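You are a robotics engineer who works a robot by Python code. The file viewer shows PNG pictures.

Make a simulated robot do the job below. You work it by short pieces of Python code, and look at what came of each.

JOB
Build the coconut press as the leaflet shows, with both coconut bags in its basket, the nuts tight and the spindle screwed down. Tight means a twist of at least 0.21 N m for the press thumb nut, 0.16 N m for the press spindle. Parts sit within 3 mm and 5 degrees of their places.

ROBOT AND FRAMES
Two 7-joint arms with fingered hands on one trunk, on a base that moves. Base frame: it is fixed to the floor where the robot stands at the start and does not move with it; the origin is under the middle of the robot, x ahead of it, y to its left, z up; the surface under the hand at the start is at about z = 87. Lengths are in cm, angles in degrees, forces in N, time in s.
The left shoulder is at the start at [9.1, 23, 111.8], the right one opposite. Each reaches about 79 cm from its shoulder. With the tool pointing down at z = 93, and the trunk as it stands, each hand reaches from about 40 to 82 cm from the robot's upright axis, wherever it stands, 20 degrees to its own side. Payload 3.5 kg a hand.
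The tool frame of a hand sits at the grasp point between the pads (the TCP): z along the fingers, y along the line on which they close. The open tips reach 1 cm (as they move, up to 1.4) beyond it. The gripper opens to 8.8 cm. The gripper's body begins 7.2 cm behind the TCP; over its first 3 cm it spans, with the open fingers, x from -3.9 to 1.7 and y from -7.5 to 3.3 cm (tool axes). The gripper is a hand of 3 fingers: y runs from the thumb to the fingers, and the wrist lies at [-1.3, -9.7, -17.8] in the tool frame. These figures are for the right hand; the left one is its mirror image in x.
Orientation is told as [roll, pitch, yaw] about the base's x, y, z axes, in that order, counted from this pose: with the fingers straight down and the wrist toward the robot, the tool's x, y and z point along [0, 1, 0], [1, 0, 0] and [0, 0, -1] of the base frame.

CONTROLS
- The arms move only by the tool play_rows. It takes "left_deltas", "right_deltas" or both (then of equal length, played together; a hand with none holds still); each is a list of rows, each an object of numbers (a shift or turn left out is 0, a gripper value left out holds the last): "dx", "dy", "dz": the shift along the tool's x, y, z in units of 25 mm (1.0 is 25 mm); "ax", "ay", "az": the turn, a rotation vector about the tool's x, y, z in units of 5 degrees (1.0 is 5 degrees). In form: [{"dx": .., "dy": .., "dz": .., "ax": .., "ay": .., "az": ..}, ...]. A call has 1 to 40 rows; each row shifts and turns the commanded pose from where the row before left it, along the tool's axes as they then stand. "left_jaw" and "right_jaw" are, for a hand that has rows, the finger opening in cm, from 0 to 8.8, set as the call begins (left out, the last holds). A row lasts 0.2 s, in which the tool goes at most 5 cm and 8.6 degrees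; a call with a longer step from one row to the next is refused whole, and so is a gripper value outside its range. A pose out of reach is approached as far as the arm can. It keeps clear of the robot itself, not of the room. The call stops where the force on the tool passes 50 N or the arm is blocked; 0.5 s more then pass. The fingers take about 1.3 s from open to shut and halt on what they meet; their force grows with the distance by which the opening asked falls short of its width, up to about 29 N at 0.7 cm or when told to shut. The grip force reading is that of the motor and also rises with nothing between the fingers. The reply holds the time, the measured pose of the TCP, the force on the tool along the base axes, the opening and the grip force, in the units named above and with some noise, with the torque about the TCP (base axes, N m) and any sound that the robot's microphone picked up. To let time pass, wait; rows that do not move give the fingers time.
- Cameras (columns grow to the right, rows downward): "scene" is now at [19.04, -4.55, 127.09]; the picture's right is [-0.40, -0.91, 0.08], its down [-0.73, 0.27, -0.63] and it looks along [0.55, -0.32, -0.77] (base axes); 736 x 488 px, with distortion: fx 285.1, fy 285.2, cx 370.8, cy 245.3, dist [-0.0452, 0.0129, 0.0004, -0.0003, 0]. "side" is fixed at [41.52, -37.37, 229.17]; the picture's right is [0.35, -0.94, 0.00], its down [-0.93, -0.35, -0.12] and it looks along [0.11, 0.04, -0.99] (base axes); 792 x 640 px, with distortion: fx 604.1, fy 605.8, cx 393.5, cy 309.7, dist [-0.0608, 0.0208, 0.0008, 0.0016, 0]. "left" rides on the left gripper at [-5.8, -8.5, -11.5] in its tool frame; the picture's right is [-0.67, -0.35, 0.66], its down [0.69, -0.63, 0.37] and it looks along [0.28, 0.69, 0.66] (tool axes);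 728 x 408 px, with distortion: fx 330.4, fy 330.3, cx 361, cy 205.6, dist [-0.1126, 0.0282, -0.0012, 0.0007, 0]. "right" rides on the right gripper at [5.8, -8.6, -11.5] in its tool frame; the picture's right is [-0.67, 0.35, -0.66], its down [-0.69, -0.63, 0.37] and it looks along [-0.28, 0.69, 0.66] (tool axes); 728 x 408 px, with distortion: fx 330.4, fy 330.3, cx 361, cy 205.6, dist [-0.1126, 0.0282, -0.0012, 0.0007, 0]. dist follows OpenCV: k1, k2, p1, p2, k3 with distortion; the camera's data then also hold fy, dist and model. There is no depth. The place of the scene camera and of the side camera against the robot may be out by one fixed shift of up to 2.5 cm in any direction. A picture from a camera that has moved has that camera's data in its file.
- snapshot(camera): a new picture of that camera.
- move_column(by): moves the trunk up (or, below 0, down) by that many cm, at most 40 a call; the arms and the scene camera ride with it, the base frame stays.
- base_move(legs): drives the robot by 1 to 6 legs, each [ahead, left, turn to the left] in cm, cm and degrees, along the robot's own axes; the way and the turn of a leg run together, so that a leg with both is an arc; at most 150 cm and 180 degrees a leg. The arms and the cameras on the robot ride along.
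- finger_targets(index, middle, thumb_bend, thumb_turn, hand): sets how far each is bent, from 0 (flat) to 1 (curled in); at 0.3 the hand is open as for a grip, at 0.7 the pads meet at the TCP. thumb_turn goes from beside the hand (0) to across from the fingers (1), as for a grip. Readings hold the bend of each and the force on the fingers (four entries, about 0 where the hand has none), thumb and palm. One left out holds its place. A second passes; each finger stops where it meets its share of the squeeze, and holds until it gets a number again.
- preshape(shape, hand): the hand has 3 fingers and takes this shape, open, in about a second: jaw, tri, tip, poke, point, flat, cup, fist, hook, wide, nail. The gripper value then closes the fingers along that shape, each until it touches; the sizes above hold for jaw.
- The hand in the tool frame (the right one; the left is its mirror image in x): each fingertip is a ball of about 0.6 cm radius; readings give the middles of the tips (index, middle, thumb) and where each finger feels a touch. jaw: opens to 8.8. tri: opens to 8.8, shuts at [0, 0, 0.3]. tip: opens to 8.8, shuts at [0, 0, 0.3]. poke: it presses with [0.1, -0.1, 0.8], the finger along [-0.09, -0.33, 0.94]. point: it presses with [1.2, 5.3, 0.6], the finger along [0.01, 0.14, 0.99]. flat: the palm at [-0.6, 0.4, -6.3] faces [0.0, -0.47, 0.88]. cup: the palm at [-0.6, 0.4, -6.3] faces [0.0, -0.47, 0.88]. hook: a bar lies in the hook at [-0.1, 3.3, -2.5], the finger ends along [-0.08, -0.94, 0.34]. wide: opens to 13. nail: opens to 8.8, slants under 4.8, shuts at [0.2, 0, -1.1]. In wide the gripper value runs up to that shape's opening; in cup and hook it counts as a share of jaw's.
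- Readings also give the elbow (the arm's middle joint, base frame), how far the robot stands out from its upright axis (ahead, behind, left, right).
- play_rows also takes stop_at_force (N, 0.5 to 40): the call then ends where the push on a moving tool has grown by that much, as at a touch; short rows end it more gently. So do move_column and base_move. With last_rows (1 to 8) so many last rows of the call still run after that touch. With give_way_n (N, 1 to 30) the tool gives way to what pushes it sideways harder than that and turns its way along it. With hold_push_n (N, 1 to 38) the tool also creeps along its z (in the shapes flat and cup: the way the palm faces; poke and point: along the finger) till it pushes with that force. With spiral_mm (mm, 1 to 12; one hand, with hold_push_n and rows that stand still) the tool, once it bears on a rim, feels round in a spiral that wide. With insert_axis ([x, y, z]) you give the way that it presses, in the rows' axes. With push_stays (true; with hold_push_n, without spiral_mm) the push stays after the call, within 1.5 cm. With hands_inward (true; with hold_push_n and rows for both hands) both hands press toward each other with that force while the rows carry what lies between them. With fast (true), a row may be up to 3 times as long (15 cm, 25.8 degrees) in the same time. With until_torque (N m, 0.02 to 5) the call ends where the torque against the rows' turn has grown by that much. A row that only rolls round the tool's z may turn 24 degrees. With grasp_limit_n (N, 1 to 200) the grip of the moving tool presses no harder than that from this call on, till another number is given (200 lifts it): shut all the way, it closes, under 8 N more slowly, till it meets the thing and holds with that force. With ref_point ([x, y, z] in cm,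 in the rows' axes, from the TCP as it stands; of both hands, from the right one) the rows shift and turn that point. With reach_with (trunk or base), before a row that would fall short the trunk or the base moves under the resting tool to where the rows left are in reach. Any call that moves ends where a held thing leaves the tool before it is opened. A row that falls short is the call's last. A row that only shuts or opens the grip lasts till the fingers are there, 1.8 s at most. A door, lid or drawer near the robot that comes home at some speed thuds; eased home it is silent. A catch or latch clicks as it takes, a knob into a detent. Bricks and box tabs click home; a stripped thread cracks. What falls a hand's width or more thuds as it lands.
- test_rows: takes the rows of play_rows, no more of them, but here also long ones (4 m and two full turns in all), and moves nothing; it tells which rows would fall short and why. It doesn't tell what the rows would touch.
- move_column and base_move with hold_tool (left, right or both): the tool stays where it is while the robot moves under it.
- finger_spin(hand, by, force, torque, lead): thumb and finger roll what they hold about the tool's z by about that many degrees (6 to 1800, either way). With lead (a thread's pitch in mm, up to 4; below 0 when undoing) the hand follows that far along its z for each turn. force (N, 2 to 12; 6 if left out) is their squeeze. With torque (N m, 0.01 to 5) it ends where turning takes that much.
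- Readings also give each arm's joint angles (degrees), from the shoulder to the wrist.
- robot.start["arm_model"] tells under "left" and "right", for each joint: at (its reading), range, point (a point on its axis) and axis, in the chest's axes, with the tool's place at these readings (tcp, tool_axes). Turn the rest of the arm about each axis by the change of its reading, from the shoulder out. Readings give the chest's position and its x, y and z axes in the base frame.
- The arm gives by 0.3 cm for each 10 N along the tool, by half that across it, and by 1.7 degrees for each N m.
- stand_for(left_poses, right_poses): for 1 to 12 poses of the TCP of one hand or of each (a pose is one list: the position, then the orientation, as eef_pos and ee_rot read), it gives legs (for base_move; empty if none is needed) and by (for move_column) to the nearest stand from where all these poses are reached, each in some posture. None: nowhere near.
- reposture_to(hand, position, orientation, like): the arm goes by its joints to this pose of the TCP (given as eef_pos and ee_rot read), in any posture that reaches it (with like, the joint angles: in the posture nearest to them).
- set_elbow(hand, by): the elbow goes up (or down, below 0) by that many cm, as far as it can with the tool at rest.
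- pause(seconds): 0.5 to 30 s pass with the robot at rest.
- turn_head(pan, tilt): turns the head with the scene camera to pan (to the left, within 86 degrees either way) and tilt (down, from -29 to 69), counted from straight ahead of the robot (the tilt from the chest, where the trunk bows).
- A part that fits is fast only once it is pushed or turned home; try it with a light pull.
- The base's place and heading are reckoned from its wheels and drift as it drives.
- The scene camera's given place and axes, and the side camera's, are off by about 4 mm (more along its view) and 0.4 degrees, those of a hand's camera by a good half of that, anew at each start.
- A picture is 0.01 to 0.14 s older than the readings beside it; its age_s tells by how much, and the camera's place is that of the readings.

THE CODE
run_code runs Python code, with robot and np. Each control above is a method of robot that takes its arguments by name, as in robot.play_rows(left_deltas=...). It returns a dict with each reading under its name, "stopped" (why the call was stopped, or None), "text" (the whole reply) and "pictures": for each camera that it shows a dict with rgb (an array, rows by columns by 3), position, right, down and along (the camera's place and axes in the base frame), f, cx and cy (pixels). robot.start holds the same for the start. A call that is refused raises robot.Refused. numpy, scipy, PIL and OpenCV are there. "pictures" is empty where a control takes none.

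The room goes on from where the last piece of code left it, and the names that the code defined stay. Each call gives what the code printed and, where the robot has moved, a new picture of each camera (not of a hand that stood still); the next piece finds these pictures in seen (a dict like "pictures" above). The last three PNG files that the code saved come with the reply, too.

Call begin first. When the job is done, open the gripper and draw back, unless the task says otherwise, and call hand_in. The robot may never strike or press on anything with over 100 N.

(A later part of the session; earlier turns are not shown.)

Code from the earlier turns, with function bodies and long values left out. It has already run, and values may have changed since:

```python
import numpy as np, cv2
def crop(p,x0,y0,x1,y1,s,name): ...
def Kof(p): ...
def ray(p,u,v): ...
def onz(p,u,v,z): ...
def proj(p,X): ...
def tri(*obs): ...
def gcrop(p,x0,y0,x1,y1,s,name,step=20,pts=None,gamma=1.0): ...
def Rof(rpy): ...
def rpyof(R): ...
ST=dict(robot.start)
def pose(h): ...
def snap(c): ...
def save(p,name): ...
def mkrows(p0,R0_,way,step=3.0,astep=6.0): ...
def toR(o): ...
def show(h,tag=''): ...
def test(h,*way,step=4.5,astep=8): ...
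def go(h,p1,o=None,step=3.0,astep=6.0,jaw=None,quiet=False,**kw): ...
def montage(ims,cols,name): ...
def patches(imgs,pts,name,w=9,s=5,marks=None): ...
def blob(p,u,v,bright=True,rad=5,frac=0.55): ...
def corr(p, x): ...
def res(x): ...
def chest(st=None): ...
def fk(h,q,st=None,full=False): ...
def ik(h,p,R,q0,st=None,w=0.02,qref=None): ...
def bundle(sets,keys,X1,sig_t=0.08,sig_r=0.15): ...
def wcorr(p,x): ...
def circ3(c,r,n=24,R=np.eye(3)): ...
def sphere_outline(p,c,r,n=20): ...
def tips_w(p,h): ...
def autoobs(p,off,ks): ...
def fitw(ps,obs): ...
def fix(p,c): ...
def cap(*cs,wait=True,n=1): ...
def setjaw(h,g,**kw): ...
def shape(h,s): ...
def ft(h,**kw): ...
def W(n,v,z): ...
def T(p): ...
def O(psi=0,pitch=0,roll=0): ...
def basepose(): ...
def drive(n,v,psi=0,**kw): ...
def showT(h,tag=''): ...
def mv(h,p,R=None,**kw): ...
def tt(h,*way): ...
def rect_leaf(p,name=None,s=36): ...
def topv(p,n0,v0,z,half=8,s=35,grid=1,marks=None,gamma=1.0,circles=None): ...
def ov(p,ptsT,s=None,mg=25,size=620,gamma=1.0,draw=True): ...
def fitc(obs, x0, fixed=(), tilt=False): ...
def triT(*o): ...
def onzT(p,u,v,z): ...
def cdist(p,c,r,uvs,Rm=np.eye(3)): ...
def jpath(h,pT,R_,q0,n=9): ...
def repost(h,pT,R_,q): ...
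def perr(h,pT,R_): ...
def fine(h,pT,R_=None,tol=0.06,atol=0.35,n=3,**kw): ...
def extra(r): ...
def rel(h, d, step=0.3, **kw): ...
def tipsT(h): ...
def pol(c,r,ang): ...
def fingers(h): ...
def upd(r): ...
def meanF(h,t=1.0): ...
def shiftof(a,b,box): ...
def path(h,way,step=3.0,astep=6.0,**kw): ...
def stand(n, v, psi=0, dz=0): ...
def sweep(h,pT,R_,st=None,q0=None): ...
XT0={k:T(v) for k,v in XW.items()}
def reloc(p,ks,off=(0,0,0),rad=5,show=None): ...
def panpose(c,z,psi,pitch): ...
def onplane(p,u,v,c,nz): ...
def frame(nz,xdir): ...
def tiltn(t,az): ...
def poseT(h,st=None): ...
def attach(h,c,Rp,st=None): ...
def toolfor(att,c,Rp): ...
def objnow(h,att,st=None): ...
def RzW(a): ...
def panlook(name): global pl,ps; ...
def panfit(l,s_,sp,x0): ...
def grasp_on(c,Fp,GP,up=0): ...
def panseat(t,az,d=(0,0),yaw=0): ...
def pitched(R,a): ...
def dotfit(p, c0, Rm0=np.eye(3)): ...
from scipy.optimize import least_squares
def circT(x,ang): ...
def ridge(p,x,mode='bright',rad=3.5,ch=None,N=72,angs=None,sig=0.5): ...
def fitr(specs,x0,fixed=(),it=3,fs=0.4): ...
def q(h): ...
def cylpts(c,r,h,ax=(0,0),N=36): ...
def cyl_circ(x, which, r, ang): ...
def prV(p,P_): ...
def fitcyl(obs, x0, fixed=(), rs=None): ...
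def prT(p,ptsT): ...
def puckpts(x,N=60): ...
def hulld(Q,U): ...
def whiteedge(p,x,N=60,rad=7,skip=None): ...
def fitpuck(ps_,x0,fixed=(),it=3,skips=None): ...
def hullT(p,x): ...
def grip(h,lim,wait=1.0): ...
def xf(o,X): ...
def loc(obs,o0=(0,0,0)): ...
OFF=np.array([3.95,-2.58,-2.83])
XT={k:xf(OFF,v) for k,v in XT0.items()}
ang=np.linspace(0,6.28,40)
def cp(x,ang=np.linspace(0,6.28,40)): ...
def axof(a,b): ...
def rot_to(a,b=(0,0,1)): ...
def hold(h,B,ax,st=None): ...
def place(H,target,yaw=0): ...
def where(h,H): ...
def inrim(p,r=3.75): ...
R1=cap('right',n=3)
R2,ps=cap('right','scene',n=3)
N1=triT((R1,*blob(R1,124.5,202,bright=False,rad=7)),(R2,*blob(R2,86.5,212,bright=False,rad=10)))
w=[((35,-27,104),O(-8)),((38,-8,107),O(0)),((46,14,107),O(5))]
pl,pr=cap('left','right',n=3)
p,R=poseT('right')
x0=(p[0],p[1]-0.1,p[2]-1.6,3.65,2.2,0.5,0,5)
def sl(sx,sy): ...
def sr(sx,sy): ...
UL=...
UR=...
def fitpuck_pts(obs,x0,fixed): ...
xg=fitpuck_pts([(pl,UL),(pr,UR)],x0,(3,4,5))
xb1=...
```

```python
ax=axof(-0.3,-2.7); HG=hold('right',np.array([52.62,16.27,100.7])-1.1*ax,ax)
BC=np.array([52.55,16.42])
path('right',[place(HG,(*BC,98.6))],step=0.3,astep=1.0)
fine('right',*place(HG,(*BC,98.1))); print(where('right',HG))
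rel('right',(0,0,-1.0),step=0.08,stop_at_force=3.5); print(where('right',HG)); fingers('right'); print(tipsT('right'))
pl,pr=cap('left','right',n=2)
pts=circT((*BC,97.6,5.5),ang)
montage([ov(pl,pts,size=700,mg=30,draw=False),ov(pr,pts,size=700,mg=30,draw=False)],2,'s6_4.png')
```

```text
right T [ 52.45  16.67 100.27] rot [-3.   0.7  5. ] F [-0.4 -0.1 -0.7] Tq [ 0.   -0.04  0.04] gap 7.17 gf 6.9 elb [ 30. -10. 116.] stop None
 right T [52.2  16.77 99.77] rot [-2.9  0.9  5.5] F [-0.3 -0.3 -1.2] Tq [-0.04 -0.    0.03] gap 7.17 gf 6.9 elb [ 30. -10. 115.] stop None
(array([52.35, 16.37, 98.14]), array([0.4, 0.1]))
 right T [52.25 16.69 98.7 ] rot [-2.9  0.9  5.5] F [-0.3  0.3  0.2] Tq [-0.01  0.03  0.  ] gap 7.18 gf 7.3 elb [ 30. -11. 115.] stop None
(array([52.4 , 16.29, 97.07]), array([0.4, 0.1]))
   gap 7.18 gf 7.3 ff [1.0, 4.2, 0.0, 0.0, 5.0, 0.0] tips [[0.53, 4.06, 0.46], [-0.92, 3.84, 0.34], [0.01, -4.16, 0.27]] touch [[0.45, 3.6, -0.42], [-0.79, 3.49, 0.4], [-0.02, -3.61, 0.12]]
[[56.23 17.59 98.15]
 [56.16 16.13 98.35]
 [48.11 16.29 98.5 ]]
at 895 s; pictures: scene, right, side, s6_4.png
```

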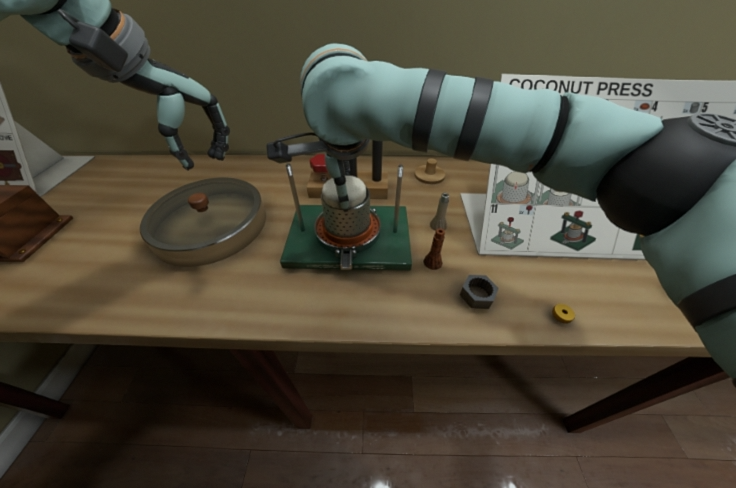

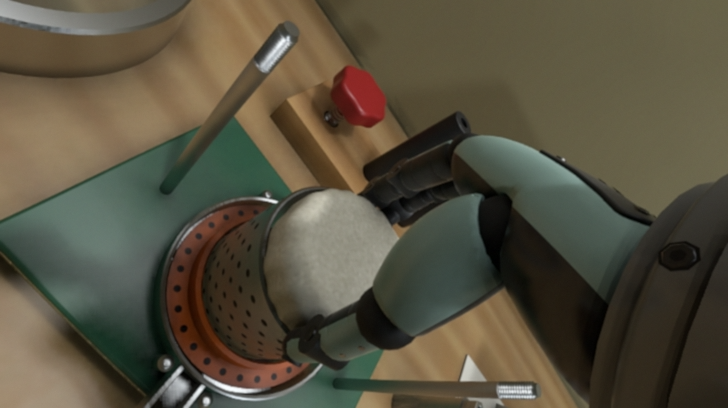

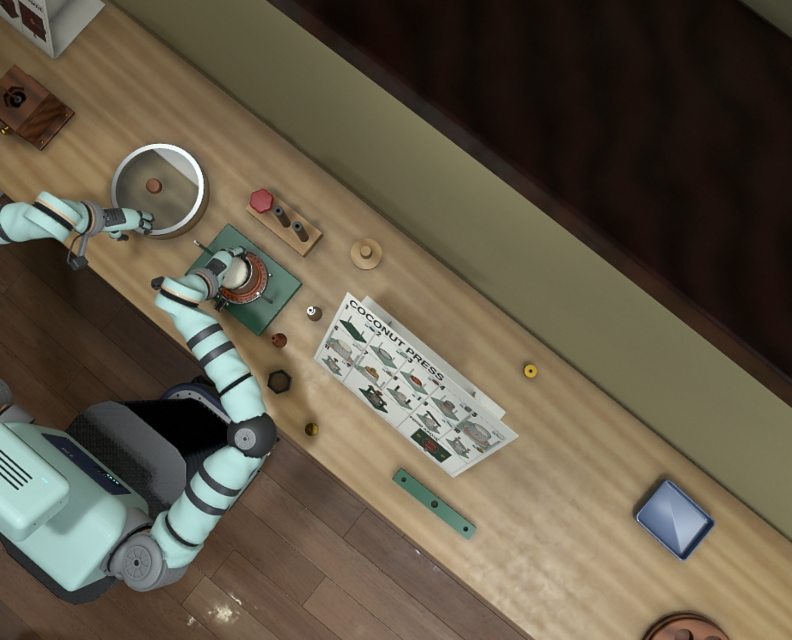

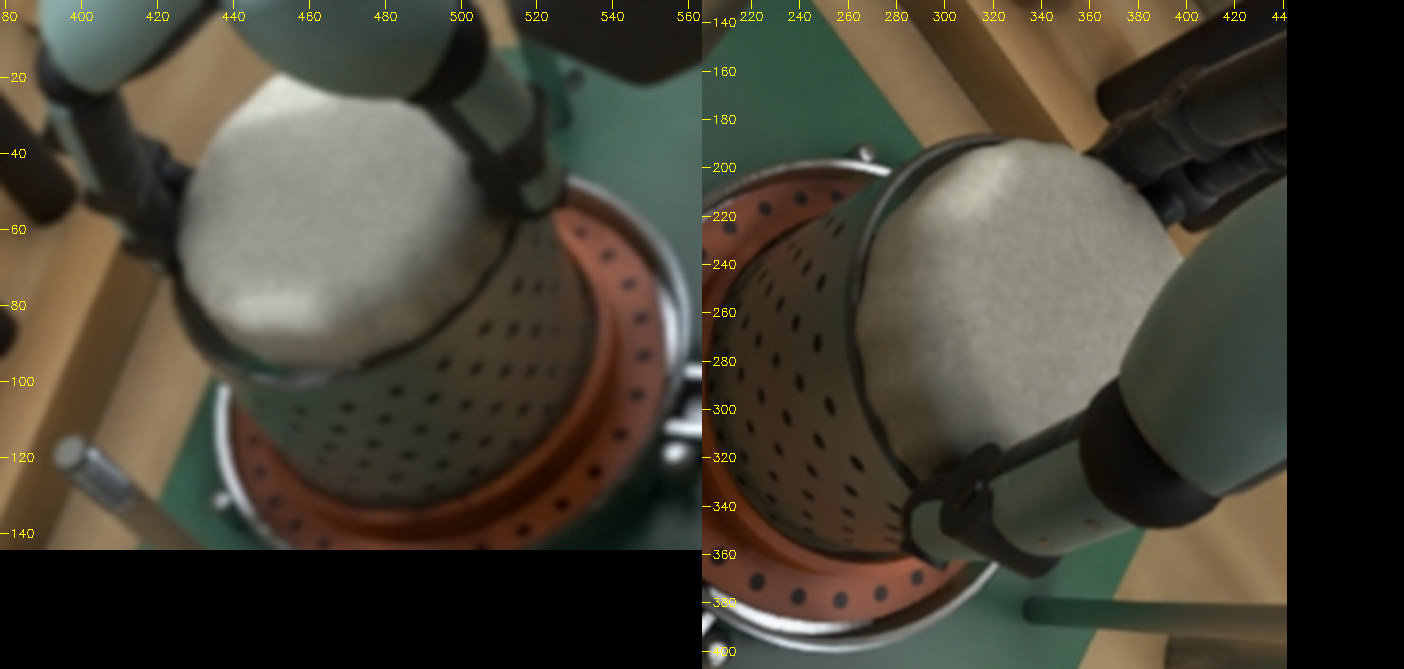

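```python
rel('right',(0.13,0.05,0.08),step=0.05); print(where('right',HG))
r=setjaw('right',8.8); print([l for l in r['text'].split('\n') if 'sound' in l or 'heard' in l or 'thud' in l]); fingers('right')
upd(robot.pause(seconds=0.6))
rel('right',(0,0,3),step=0.6)
path('right',[((51,13,108),O(10))],step=1.5)
pl,pr=cap('left','right',n=2)
xg,E=fitpuck([pl,pr],(*BC,92.5,3.65,2.2,0.5,0,0),fixed=(3,4,5),skips={0:inrim(pl),1:inrim(pr)})
montage([ov(pl,hullT(pl,xg),size=700,mg=40),ov(pr,hullT(pr,xg),size=700,mg=40)],2,'s6_5.png')
```

```text
right T [52.32 16.84 98.79] rot [-2.9  0.9  5.5] F [-0.8 -0.2 -0.8] Tq [ 0.03 -0.01  0.  ] gap 7.12 gf 6.6 elb [ 30. -10. 115.] stop None
(array([52.46, 16.44, 97.16]), array([0.4, 0.1]))
[]
   gap 8.55 gf 0.2 ff [0.0, 0.0, 0.0, 0.0, 0.0, 0.0] tips [[0.53, 4.85, 0.34], [-0.82, 4.99, 0.36], [-0.01, -5.05, 0.1]] touch None
 right T [ 52.34  16.7  101.83] rot [-2.9  0.7  5.5] F [ 0.3 -0.4  0. ] Tq [-0.02 -0.03  0.01] gap 8.55 gf 0.0 elb [ 30. -10. 117.] stop None
 right T [ 50.93  12.97 108.02] rot [-0.  -0.4  9.8] F [-0.5  0.6 -0.7] Tq [ 0.03 -0.03 -0.01] gap 8.55 gf 0.1 elb [ 29. -15. 119.] stop None
puck [52.06 16.97 92.89  3.65  2.2   0.5  -1.66  5.68] [24, 28] med 0.44
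at 902 s; pictures: scene, right, side, s6_5.png
```

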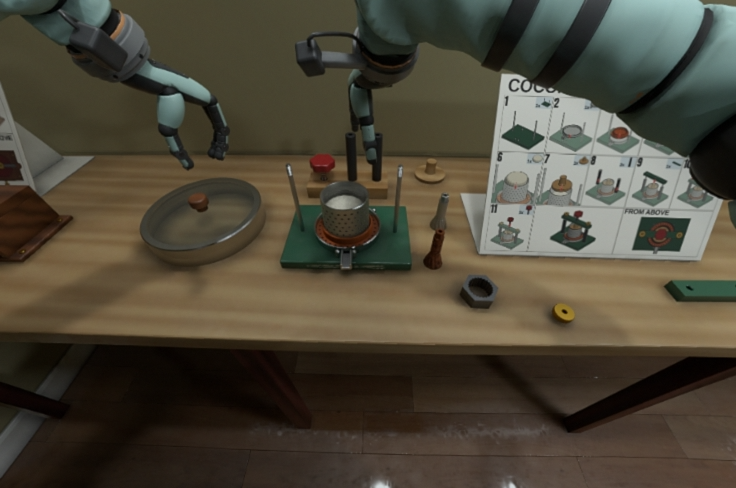

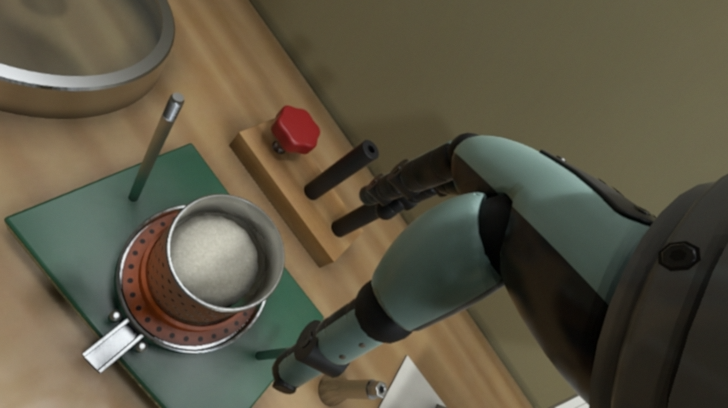

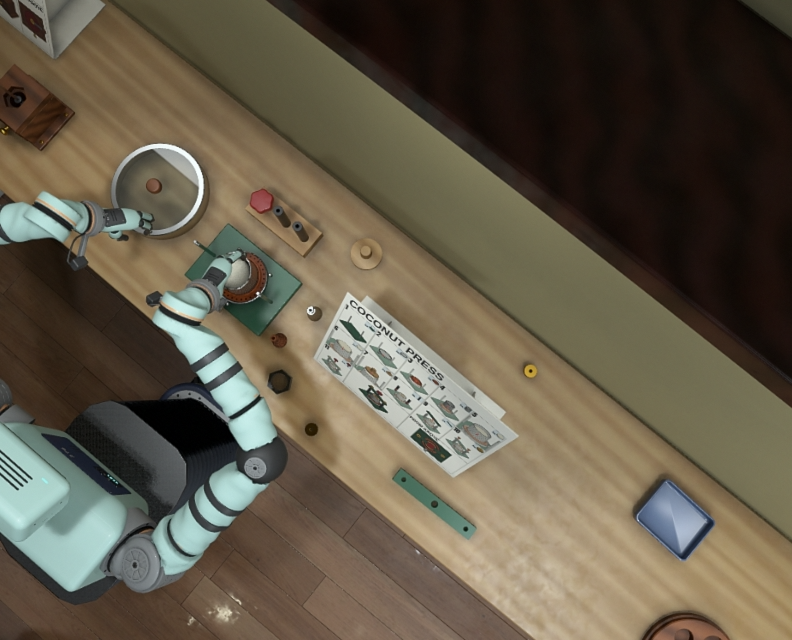

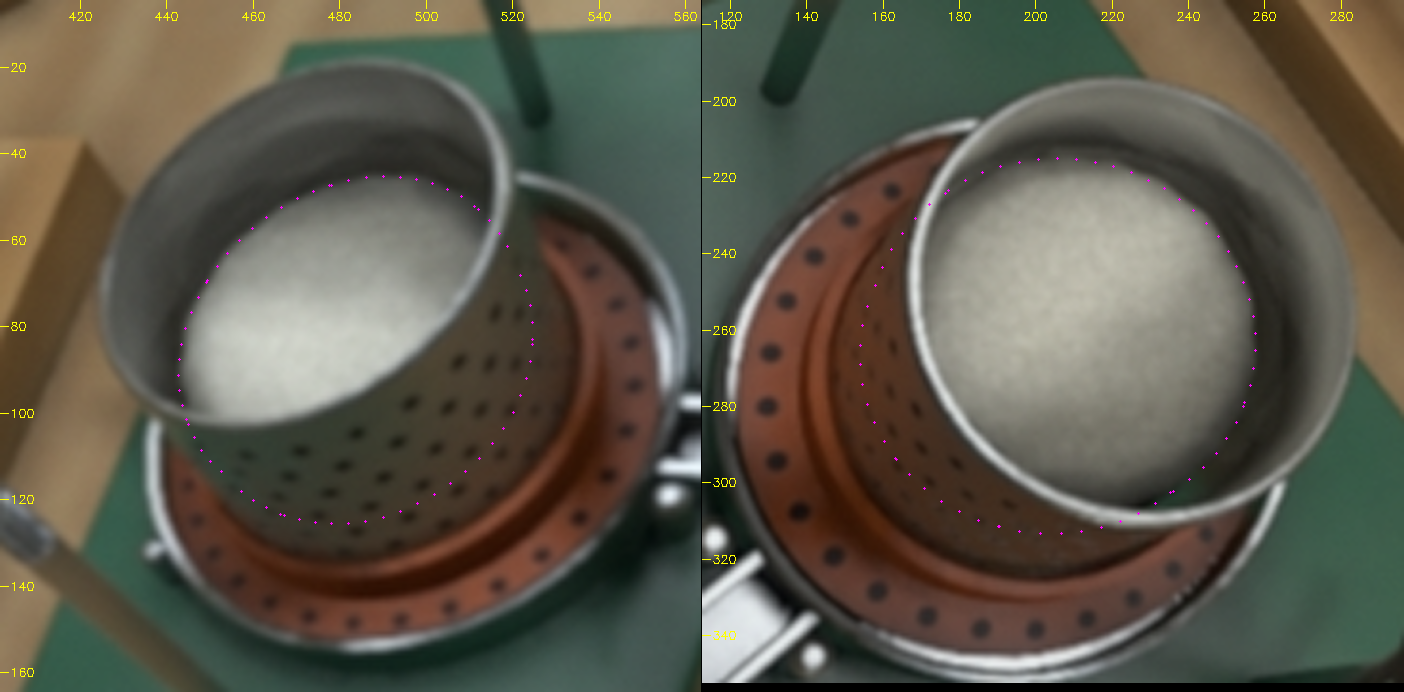

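```python
path('right',[((38,-6,110),O(45,10))],step=2.5); setjaw('right',3)
path('left',[((44,28,110),O(-20,5))],step=2.5)
drive(-1,16,-2.8)
fo=xf(OFF,[70.8,2,89]); print(fo)
w=[((59,19,111),O(-15,-8))]
print(tt('left',*w,((68,2,108),O(-15)),((fo[0],fo[1],100),O(-15)),((fo[0],fo[1],89.5),O(-15))))
path('left',w,step=2.5)
pl,pr,ps=cap('left','right','scene',n=3); print(T(pl['position']))
montage([topv(pl,*BC,94.6,half=7,s=48),topv(pl,*BC,97.6,half=7,s=48)],2,'s6_6.png')
```

```text
right T [ 38.04  -6.   109.8 ] rot [ 0.4  9.8 45.1] F [-0.1 -0.3  0.6] Tq [-0.01 -0.04 -0.01] gap 8.54 gf 0.1 elb [ 18. -32. 118.] stop None
 left T [ 44.24  28.12 109.82] rot [  0.2   5.1 -20. ] F [ 1.  -0.7  0.5] Tq [-0.01  0.03  0.01] gap 3.02 gf 0.1 elb [ 22.  56. 123.] stop None
base [-0.85 16.06 -2.5 ] stop None out [57.6, 25.5, 49.4, 53.0]
[73.88 -1.66 89.  ]
left hand would fall short: row 8, 9, 10, 11 (row 8: the arm is stretched; short by 2.5 cm and 1.0 degrees; no clear posture reaches the last pose from here; it does with the base 10.0 cm ahead and 0.0 to the left and the trunk moved by -15.0; with reach_with the robot looks for a place from which the rows are in reach)
 left T [ 58.95  19.12 110.83] rot [ -0.1  -7.7 -15. ] F [-0.8 -0.2  0. ] Tq [ 0.01  0.03 -0.01] gap 3.02 gf 0.0 elb [ 36.  49. 123.] stop None
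[ 47.61  15.99 121.23]
at 912 s; pictures: scene, right, left, side, s6_6.png
```

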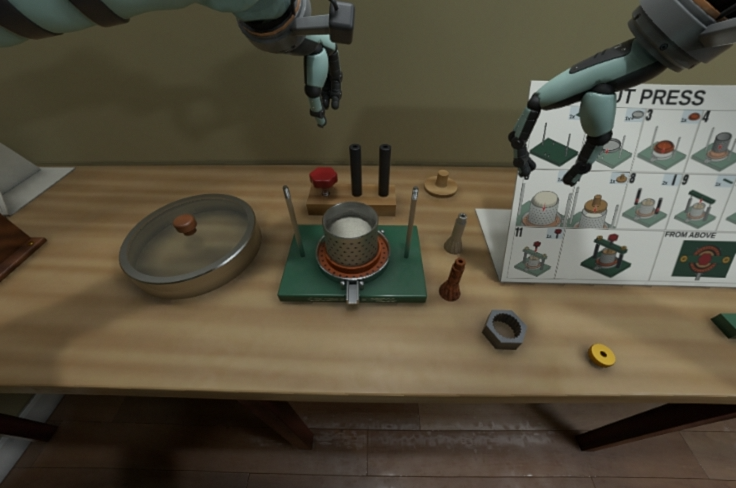

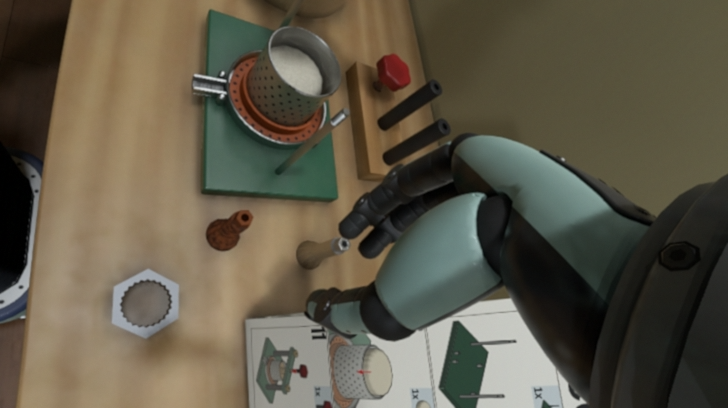

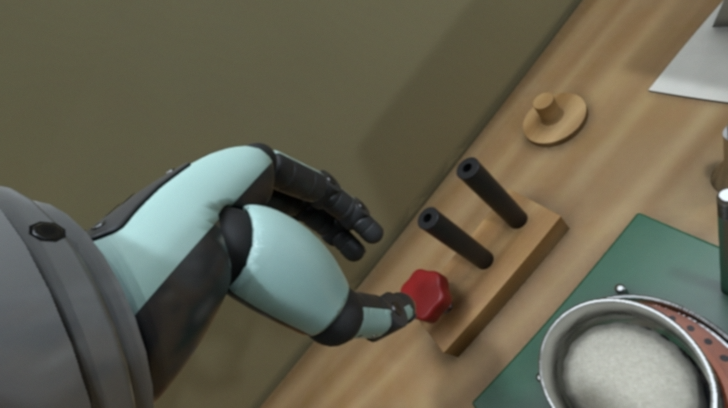

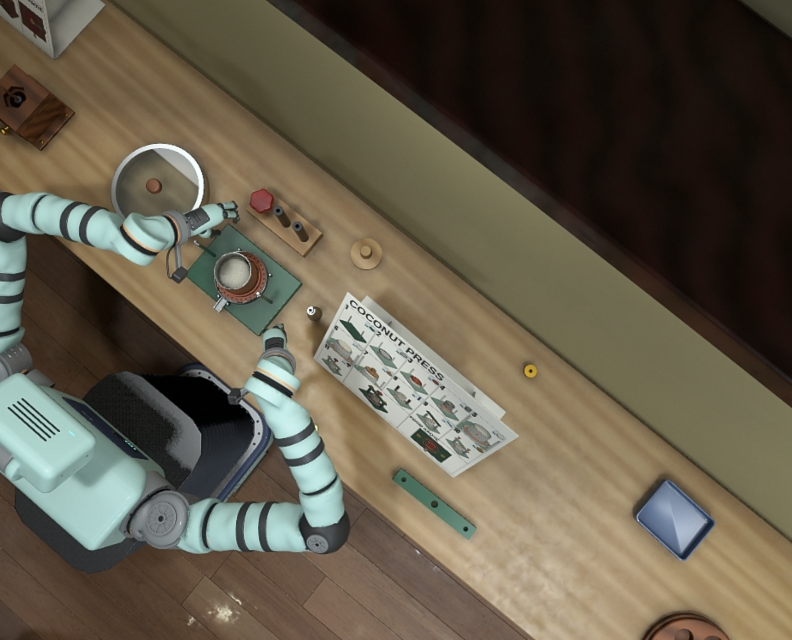

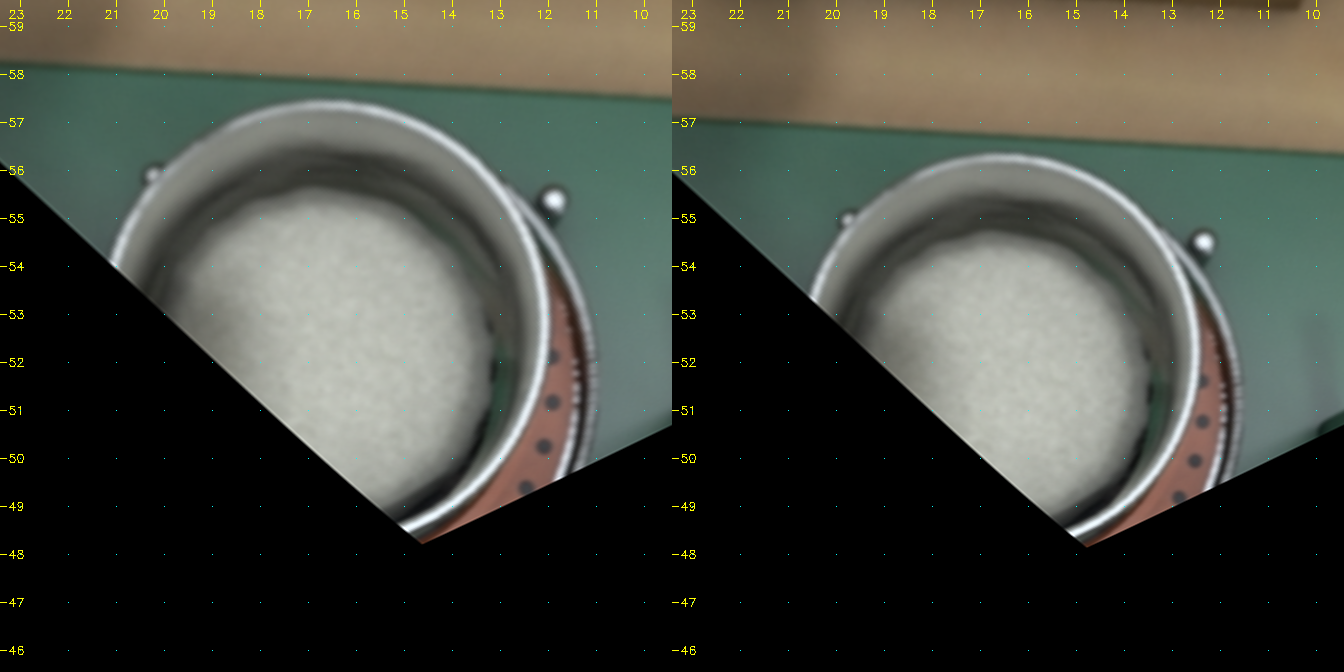

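```python
path('left',[((42,30,112),O(-15,0))],step=2.5)
path('right',[((36,-8,110),O(30,5))],step=2.5)
drive(-1,-12,-2.8)
print(tt('left',((60,2,110),O(-15)),((fo[0],fo[1],100),O(-15)),((fo[0],fo[1],89.5),O(-15))))
print(tt('left',((60,2,110),O(-15)),((68.9,15.8,108),O(-15)),((68.9,15.8,98),O(-15))))
print(tt('left',((52,16.4,110),O(-15)),((52,16.4,97),O(0))))
print(tt('right',((42,-2,110),O(55,10))))
print(q('left'),q('right'),ST['trunk travel left (down, up)'])
```

```text
left T [ 41.95  29.97 111.83] rot [ -0.3  -0.2 -15. ] F [ 0.3  0.1 -0.6] Tq [-0.02  0.08  0.  ] gap 3.02 gf 0.1 elb [ 25.  61. 125.] stop None
 right T [ 35.99  -7.96 109.79] rot [ 0.2  4.8 30.2] F [-0.3  0.9  0.3] Tq [0.02 0.01 0.  ] gap 2.91 gf 0.1 elb [ 14. -36. 120.] stop None
base [ -1.52 -11.65  -3.2 ] stop None out [47.8, 25.1, 52.0, 58.0]
every row is in reach
every row is in reach
every row is in reach
every row is in reach
[124.  84. -72. 130. 124. -96.  94.] [ 91. 101. -40. 132. 138. -91.  57.] [-17.4, 28.1]
at 918 s; pictures: scene, right, left, side
```

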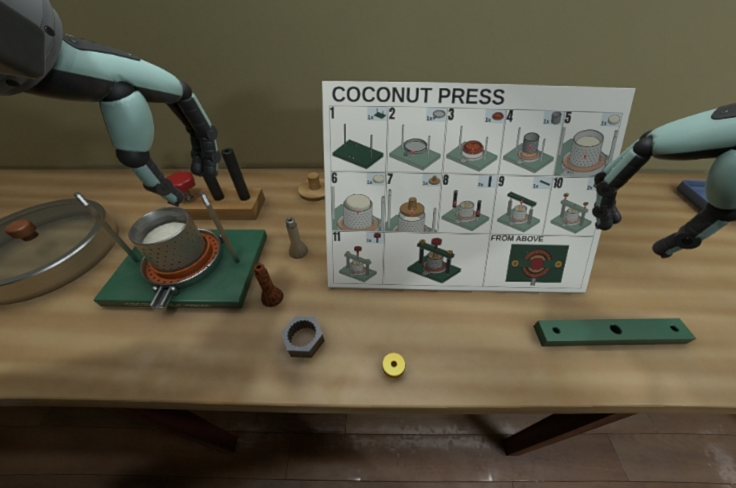

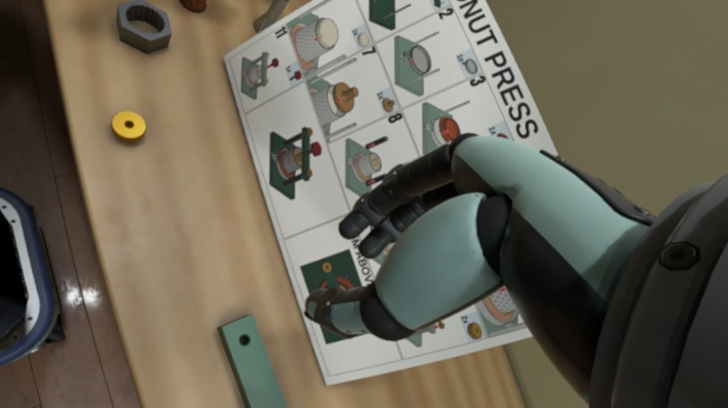

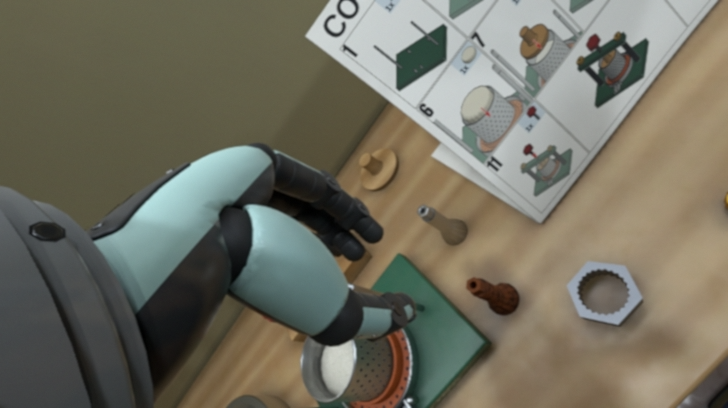

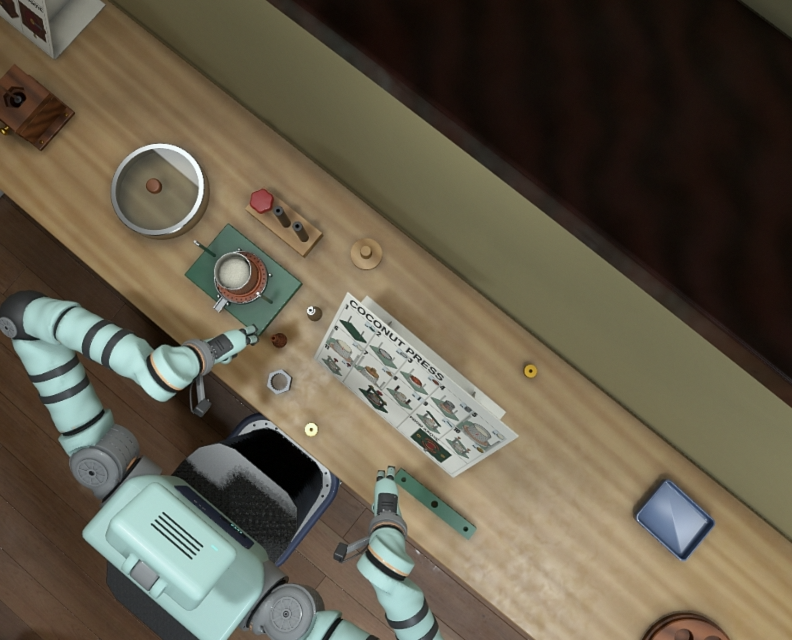

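```python
pl,pr,ps=cap('left','right','scene',n=2)
print('leaflet TL',triT((pl,305,35),(ps,322,81)),'BL',triT((pl,541,222),(ps,328,288),(pr,223,57)),'flap',onzT(pl,431,155,87))
o=loc([(pl,'brown',473,286),(pl,'silver',425,211)],OFF); print(np.round(xf(o,[70.8,2,89]),2))
path('left',[((58,6,111),O(-15)),((68,2,106),O(-15))],step=2.5)
F1=cap('left',n=3)
path('left',[((72.5,-0.5,98),O(-15))],step=1.5)
F2,ps=cap('left','scene',n=3)
pts=circT((fo[0],fo[1],89,5),ang)
montage([ov(F1,pts,size=650,draw=False),ov(F2,pts,size=650,draw=False)],2,'s7_1.png')
```

```text
leaflet TL (array([ 62.9 ,  -8.52, 113.29]), [0.1, 0.1]) BL (array([47.16, -7.38, 87.13]), [0.04, 0.18, 0.14]) flap [66.61 -8.78 87.  ]
loc [ 4.24 -1.86 -4.36] [0.5 0.7]
[73.68 -1.51 89.  ]
 left T [ 68.11   1.98 106.03] rot [ -0.1   0.1 -14.8] F [-0.1 -0.4 -0.1] Tq [-0.03  0.   -0.04] gap 3.02 gf 0.2 elb [ 37.  23. 118.] stop None
 left T [72.38 -0.67 98.24] rot [ -0.1   0.2 -15.4] F [0.2 0.5 0.1] Tq [ 0.02 -0.03 -0.02] gap 3.02 gf 0.1 elb [ 39.  19. 114.] stop None
at 924 s; pictures: scene, left, side, s7_1.png
```

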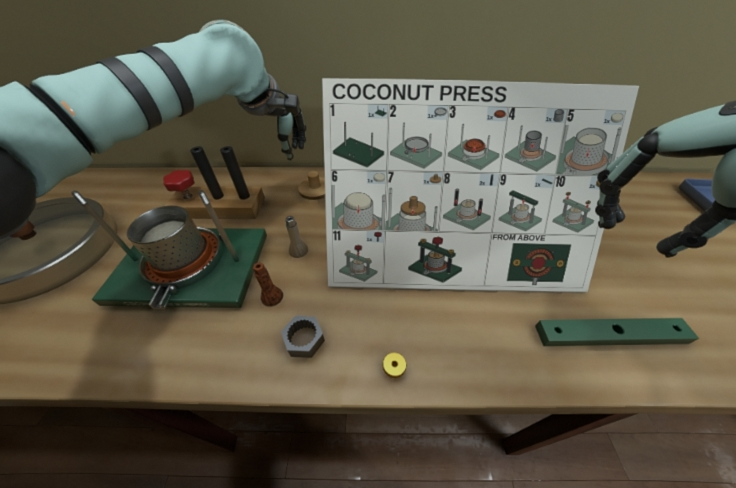

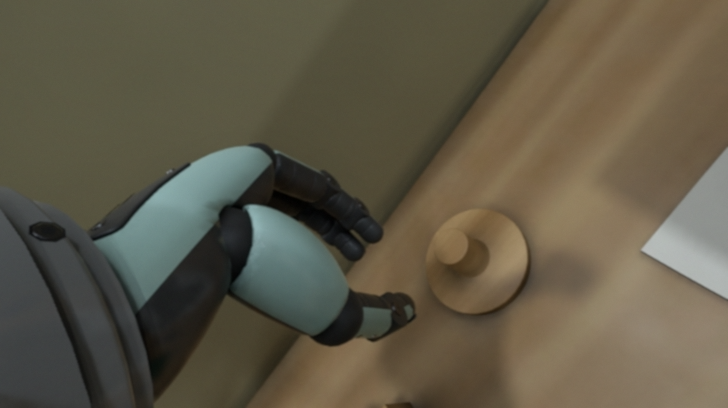

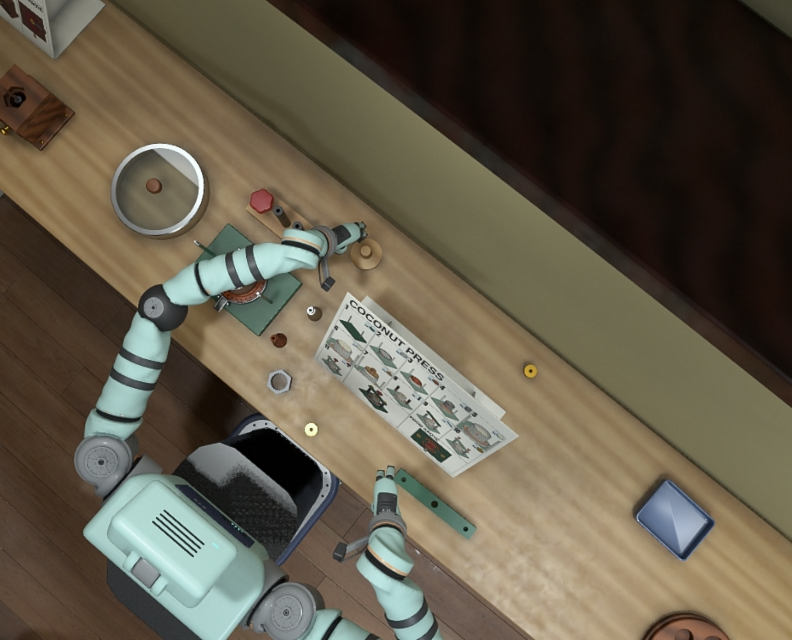

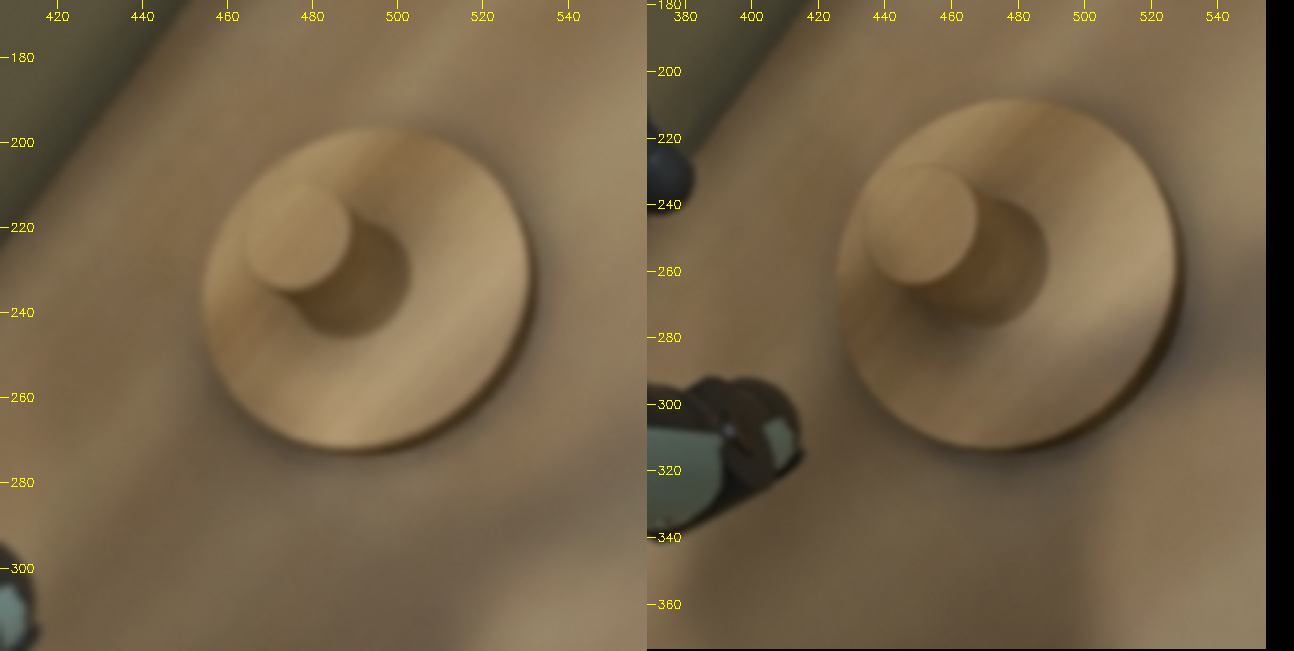

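```python
def s1(sx,sy): return (420+(sx-57)/4.26,180+(sy-57)/4.26)
def s2(sx,sy): return (380+(sx-685)/3.33,180+(sy-4)/3.33)
pt1=[s1(*a) for a in [(380,128),(450,143),(505,190),(530,270),(510,350),(450,415),(350,449),(270,428),(215,365),(203,305),(225,230),(300,155)]]
pt2=[s2(*a) for a in [(1015,98),(1090,115),(1150,165),(1176,255),(1150,350),(1080,425),(990,451),(905,425),(850,355),(836,285),(855,205),(920,130)]]
kt1=[s1(*a) for a in [(351,228),(335,272),(292,290),(255,272),(246,240),(305,182),(340,197)]]
kt2=[s2(*a) for a in [(978,218),(960,262),(915,284),(875,262),(865,225),(925,163),(965,182)]]
xp=fitcyl([(F1,0,3.7,pt1),(F2,0,3.7,pt2)],[73.7,-1.5,87.8,0,0,1,0],fixed=(3,4,5))
xk=fitcyl([(F1,0,1.2,kt1),(F2,0,1.2,kt2)],[73.7,-1.5,90.5,0,0,1,0],fixed=(3,4,5))
r_=fk('left',np.array(ST['left_joint angles']),full=True); print(type(r_),len(r_)); print(r_)
```

```text
cyl [74.38 -3.04 87.14  0.    0.    1.    0.21] rms 0.59
cyl [74.59 -3.05 90.15  0.    0.    1.    0.04] rms 0.27
<class 'tuple'> 4
(array([ 68.39, -23.02,  98.23]), array([[ 0.55,  0.83, -0.  ],
       [ 0.83, -0.55, -0.  ],
       [-0.  , -0.  , -1.  ]]), array([[  8.45,   3.07, 108.4 ],
       [ 12.85,   7.84, 110.23],
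       [ 21.82,   8.01, 111.27],
       [ 42.81,   5.5 , 113.72],
       [ 50.26,  -0.48, 114.63],
       [ 61.05, -16.58, 116.01],
       [ 63.8 , -18.42, 111.63]]), array([[-0.4 , -0.87, -0.29],
       [-0.11, -0.27,  0.96],
       [-0.99, -0.02, -0.12],
       [ 0.12, -0.01, -0.99],
       [-0.56,  0.83, -0.07],
       [-1.  , -0.06,  0.03],
       [-0.5 ,  0.33,  0.8 ]]))
at 924 s; pictures: none, as the robot has not moved
```

```python
xp=fitcyl([(F1,0,3.7,pt1),(F2,0,3.7,pt2)],[73.7,-1.5,87.75,0,0,1,0],fixed=(2,3,4,5))
xk=fitcyl([(F1,0,1.2,kt1),(F2,0,1.2,kt2)],[xp[0],-3,90.5,0,0,1,0],fixed=(0,3,4,5))
def armT(h): 
    J=fk(h,np.array(ST[h+'_joint angles']),full=True)[2]; return np.array([T(j) for j in J])
def clear(h,tops=None):
    J=armT(h); out={}
    for k in tops or ['postR','postL','sp1','sp2']:
        c=XT[k]; best=1e9
        for a,b in [(J[2],J[3]),(J[3],J[5]),(J[5],J[6])]:
            t=np.clip((c-a)@(b-a)/((b-a)@(b-a)),0,1); best=min(best,np.linalg.norm(a+t*(b-a)-c))
        out[k]=round(float(best),1)
    print('  axis dist',out,'elbow',np.round(J[3],1),'wrist',np.round(J[5],1))
OFF=np.array([3.95,-2.3,-3.3]); XT={k:xf(OFF,v) for k,v in XT0.items()}
clear('left')
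upd(robot.set_elbow(hand='left',by=6)); clear('left'); showT('left')
FO=np.array([xp[0],xp[1]])
setjaw('left',4.6)
path('left',[((FO[0],FO[1]-0.1,94),O(-15))],step=1.0); clear('left')
F3=cap('left',n=3)
xp3=fitr([(F3,dict(mode='fall',angs=np.arange(140,300,6),rad=8))],(FO[0],FO[1],87.75,3.8),fixed=(2,3))
pts=list(circT((FO[0],FO[1],87.75,3.7+xp[6]),ang))+list(circT((xk[0],xk[1],xk[2],1.2+xk[6]),ang))
montage([ov(F3,pts,size=800)],1,'s7_2.png')
```

```text
cyl [74.06 -3.04 87.75  0.    0.    1.    0.11] rms 0.65
cyl [74.06 -3.06 91.01  0.    0.    1.   -0.01] rms 0.56
  axis dist {'postR': 12.0, 'postL': 17.3, 'sp1': 17.8, 'sp2': 14.0} elbow [ 38.9  18.6 113.7] wrist [ 63.2   3.3 116. ]
  axis dist {'postR': 14.4, 'postL': 21.4, 'sp1': 17.9, 'sp2': 14.1} elbow [ 37.8  16.5 120. ] wrist [ 63.    3.3 116.1]
 left T [72.3  -0.6  98.04] rot [ -0.1   0.2 -15.4] F [-0.8  0.2 -1.5] Tq [ 0.03 -0.01  0.  ] gap 3.02 gf 0.1 elb [ 38.  16. 120.] stop None
 left T [74.16 -3.22 93.85] rot [ -0.1  -0.1 -15. ] F [ 0.4 -0.2  0.6] Tq [0.02 0.02 0.  ] gap 4.42 gf 0.1 elb [ 39.  13. 116.] stop None
  axis dist {'postR': 10.7, 'postL': 20.7, 'sp1': 17.5, 'sp2': 12.6} elbow [ 39.3  13.2 116.1] wrist [ 64.8   0.8 111.8]
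fit [73.99 -3.02 87.75  3.8 ] n [27] med 0.19
at 929 s; pictures: scene, left, side, s7_2.png
```

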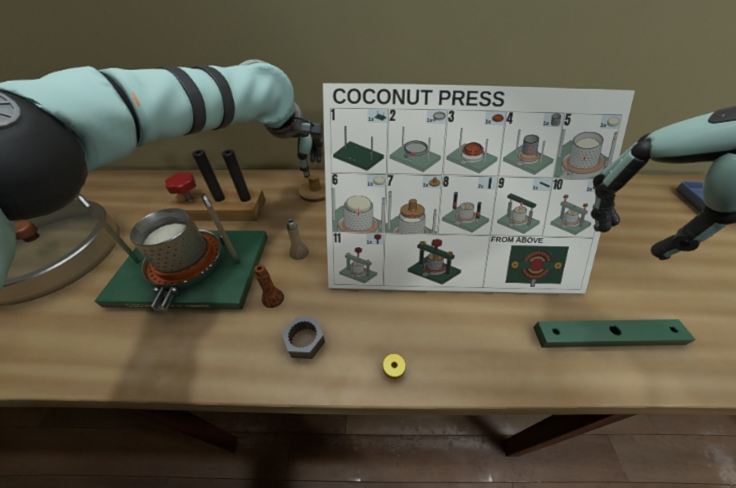

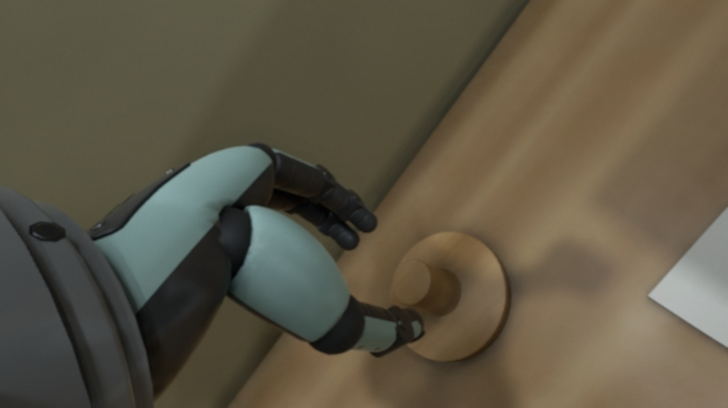

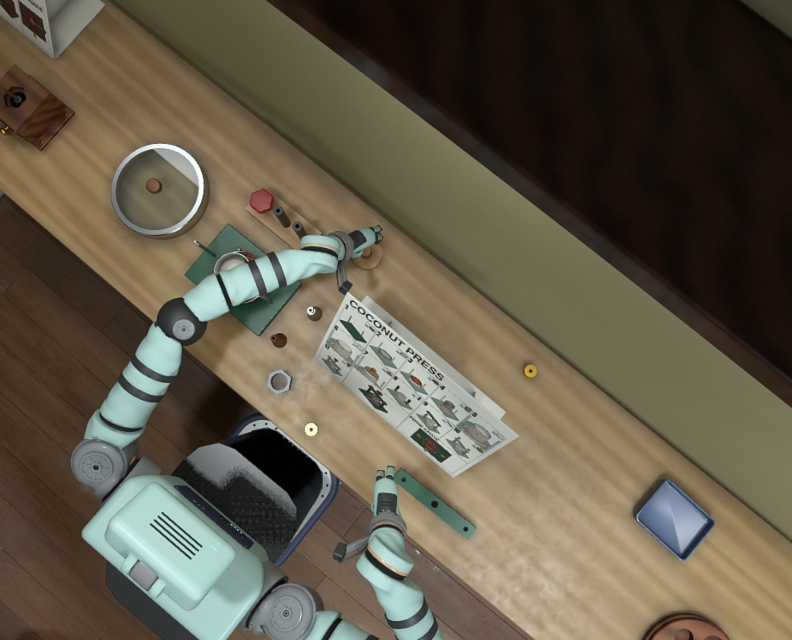

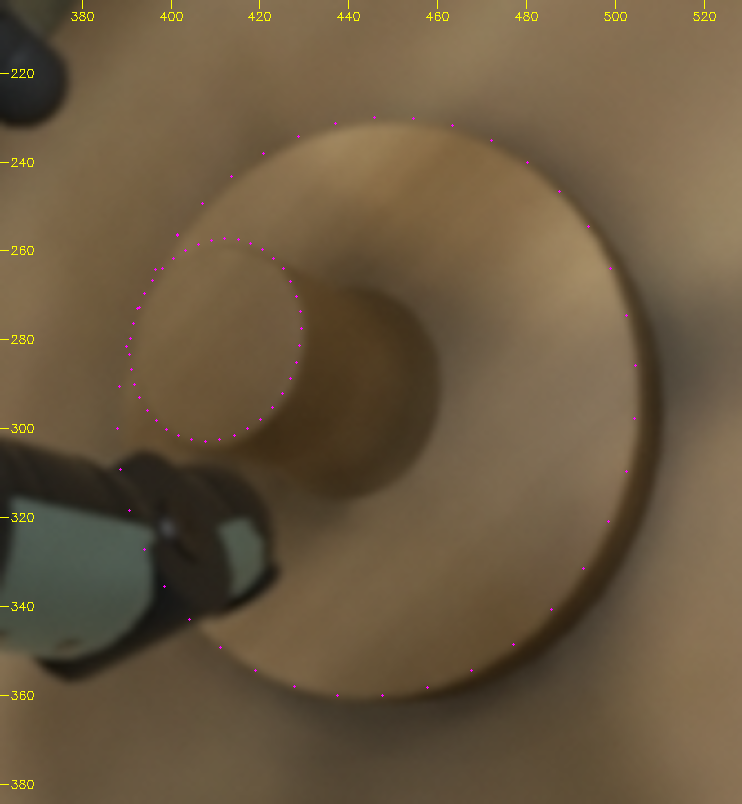

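```python
FO=np.array([74.02,-3.04])
fine('left',(FO[0]-0.03,FO[1]-0.1,92.2),O(-15)); print(tipsT('left'))
path('left',[((FO[0]-0.03,FO[1]-0.1,90.05),O(-15))],step=0.25,stop_at_force=5); clear('left')
fine('left',(FO[0]-0.03,FO[1]-0.1,90.0),O(-15)); print(tipsT('left'))
grip('left',10)
rel('left',(0,0,2),step=0.3); fingers('left')
path('left',[((73.5,0.5,95),O(-17))],step=0.8); clear('left'); fingers('left')
pl=cap('left',n=3)
p,R=poseT('left')
pts=list(circT((p[0],p[1],p[2]-2.25,3.8),ang))
montage([ov(pl,pts,size=800)],1,'s7_3.png')
```

```text
left T [73.87 -3.06 92.33] rot [ -0.2   0.  -14.9] F [-0.2 -1.2  0.7] Tq [ 0.01 -0.03 -0.02] gap 4.42 gf 0.1 elb [ 39.  14. 116.] stop None
[[76.58 -4.34 91.98]
 [76.87 -2.87 92.02]
 [71.05 -2.29 92.1 ]]
 left T [74.07 -3.26 89.96] rot [ -0.1   0.1 -15.4] F [-0.3  0.3  0.4] Tq [0.01 0.01 0.01] gap 4.42 gf 0.1 elb [ 39.  13. 114.] stop None
  axis dist {'postR': 7.7, 'postL': 19.3, 'sp1': 16.4, 'sp2': 11.0} elbow [ 39.6  13.1 114. ] wrist [ 64.8   0.8 107.9]
 left T [73.97 -3.27 89.86] rot [  0.   -0.2 -14.9] F [-0.9 -0.2  0.5] Tq [ 0.03  0.02 -0.01] gap 4.42 gf 0.2 elb [ 39.  13. 114.] stop None
[[76.68 -4.55 89.52]
 [76.97 -3.07 89.56]
 [71.16 -2.5  89.62]]
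 left T [73.98 -3.25 89.87] rot [  0.   -0.2 -14.9] F [-0.7  0.2 -0.5] Tq [-0.02 -0.03  0.01] gap 2.07 gf 6.8 elb [ 39.  13. 115.] stop None
   gap 2.07 gf 6.8 ff [3.5, 2.6, 0.1, 0.1, 6.3, 0.0] tips [[-0.54, 1.58, 0.21], [1.03, 1.49, 0.29], [-0.08, -1.86, 0.22]] touch [[-0.35, 1.11, 0.22], [0.75, 1.06, 0.39], [0.13, -1.32, 0.27]]
 left T [74.01 -3.2  91.93] rot [  0.   -0.2 -14.9] F [0.1 0.4 0.7] Tq [-0.01 -0.01 -0.03] gap 2.06 gf 6.9 elb [ 39.  13. 115.] stop None
   gap 2.06 gf 6.9 ff [3.2, 3.3, 0.1, 0.0, 6.1, 0.0] tips [[-0.55, 1.45, 0.28], [0.89, 1.58, 0.3], [0.13, -1.82, 0.25]] touch [[-0.35, 1.12, 0.25], [0.76, 1.19, 0.27], [0.25, -1.4, 0.29]]
 left T [73.37  0.31 95.1 ] rot [  0.    0.5 -16.9] F [-0.3  0.  -0.3] Tq [-0.03  0.    0.02] gap 2.06 gf 6.9 elb [ 39.  17. 117.] stop None
  axis dist {'postR': 11.7, 'postL': 18.6, 'sp1': 14.9, 'sp2': 10.7} elbow [ 38.6  17.  116.9] wrist [ 64.3   4.6 113. ]
   gap 2.06 gf 6.9 ff [3.5, 2.8, 0.0, 0.0, 5.8, 0.0] tips [[-0.55, 1.45, 0.28], [0.89, 1.58, 0.3], [-0.03, -1.81, 0.13]] touch [[-0.32, 1.15, 0.37], [0.84, 1.09, 0.29], [0.14, -1.33, 0.44]]
at 945 s; pictures: scene, left, side, s7_3.png
```

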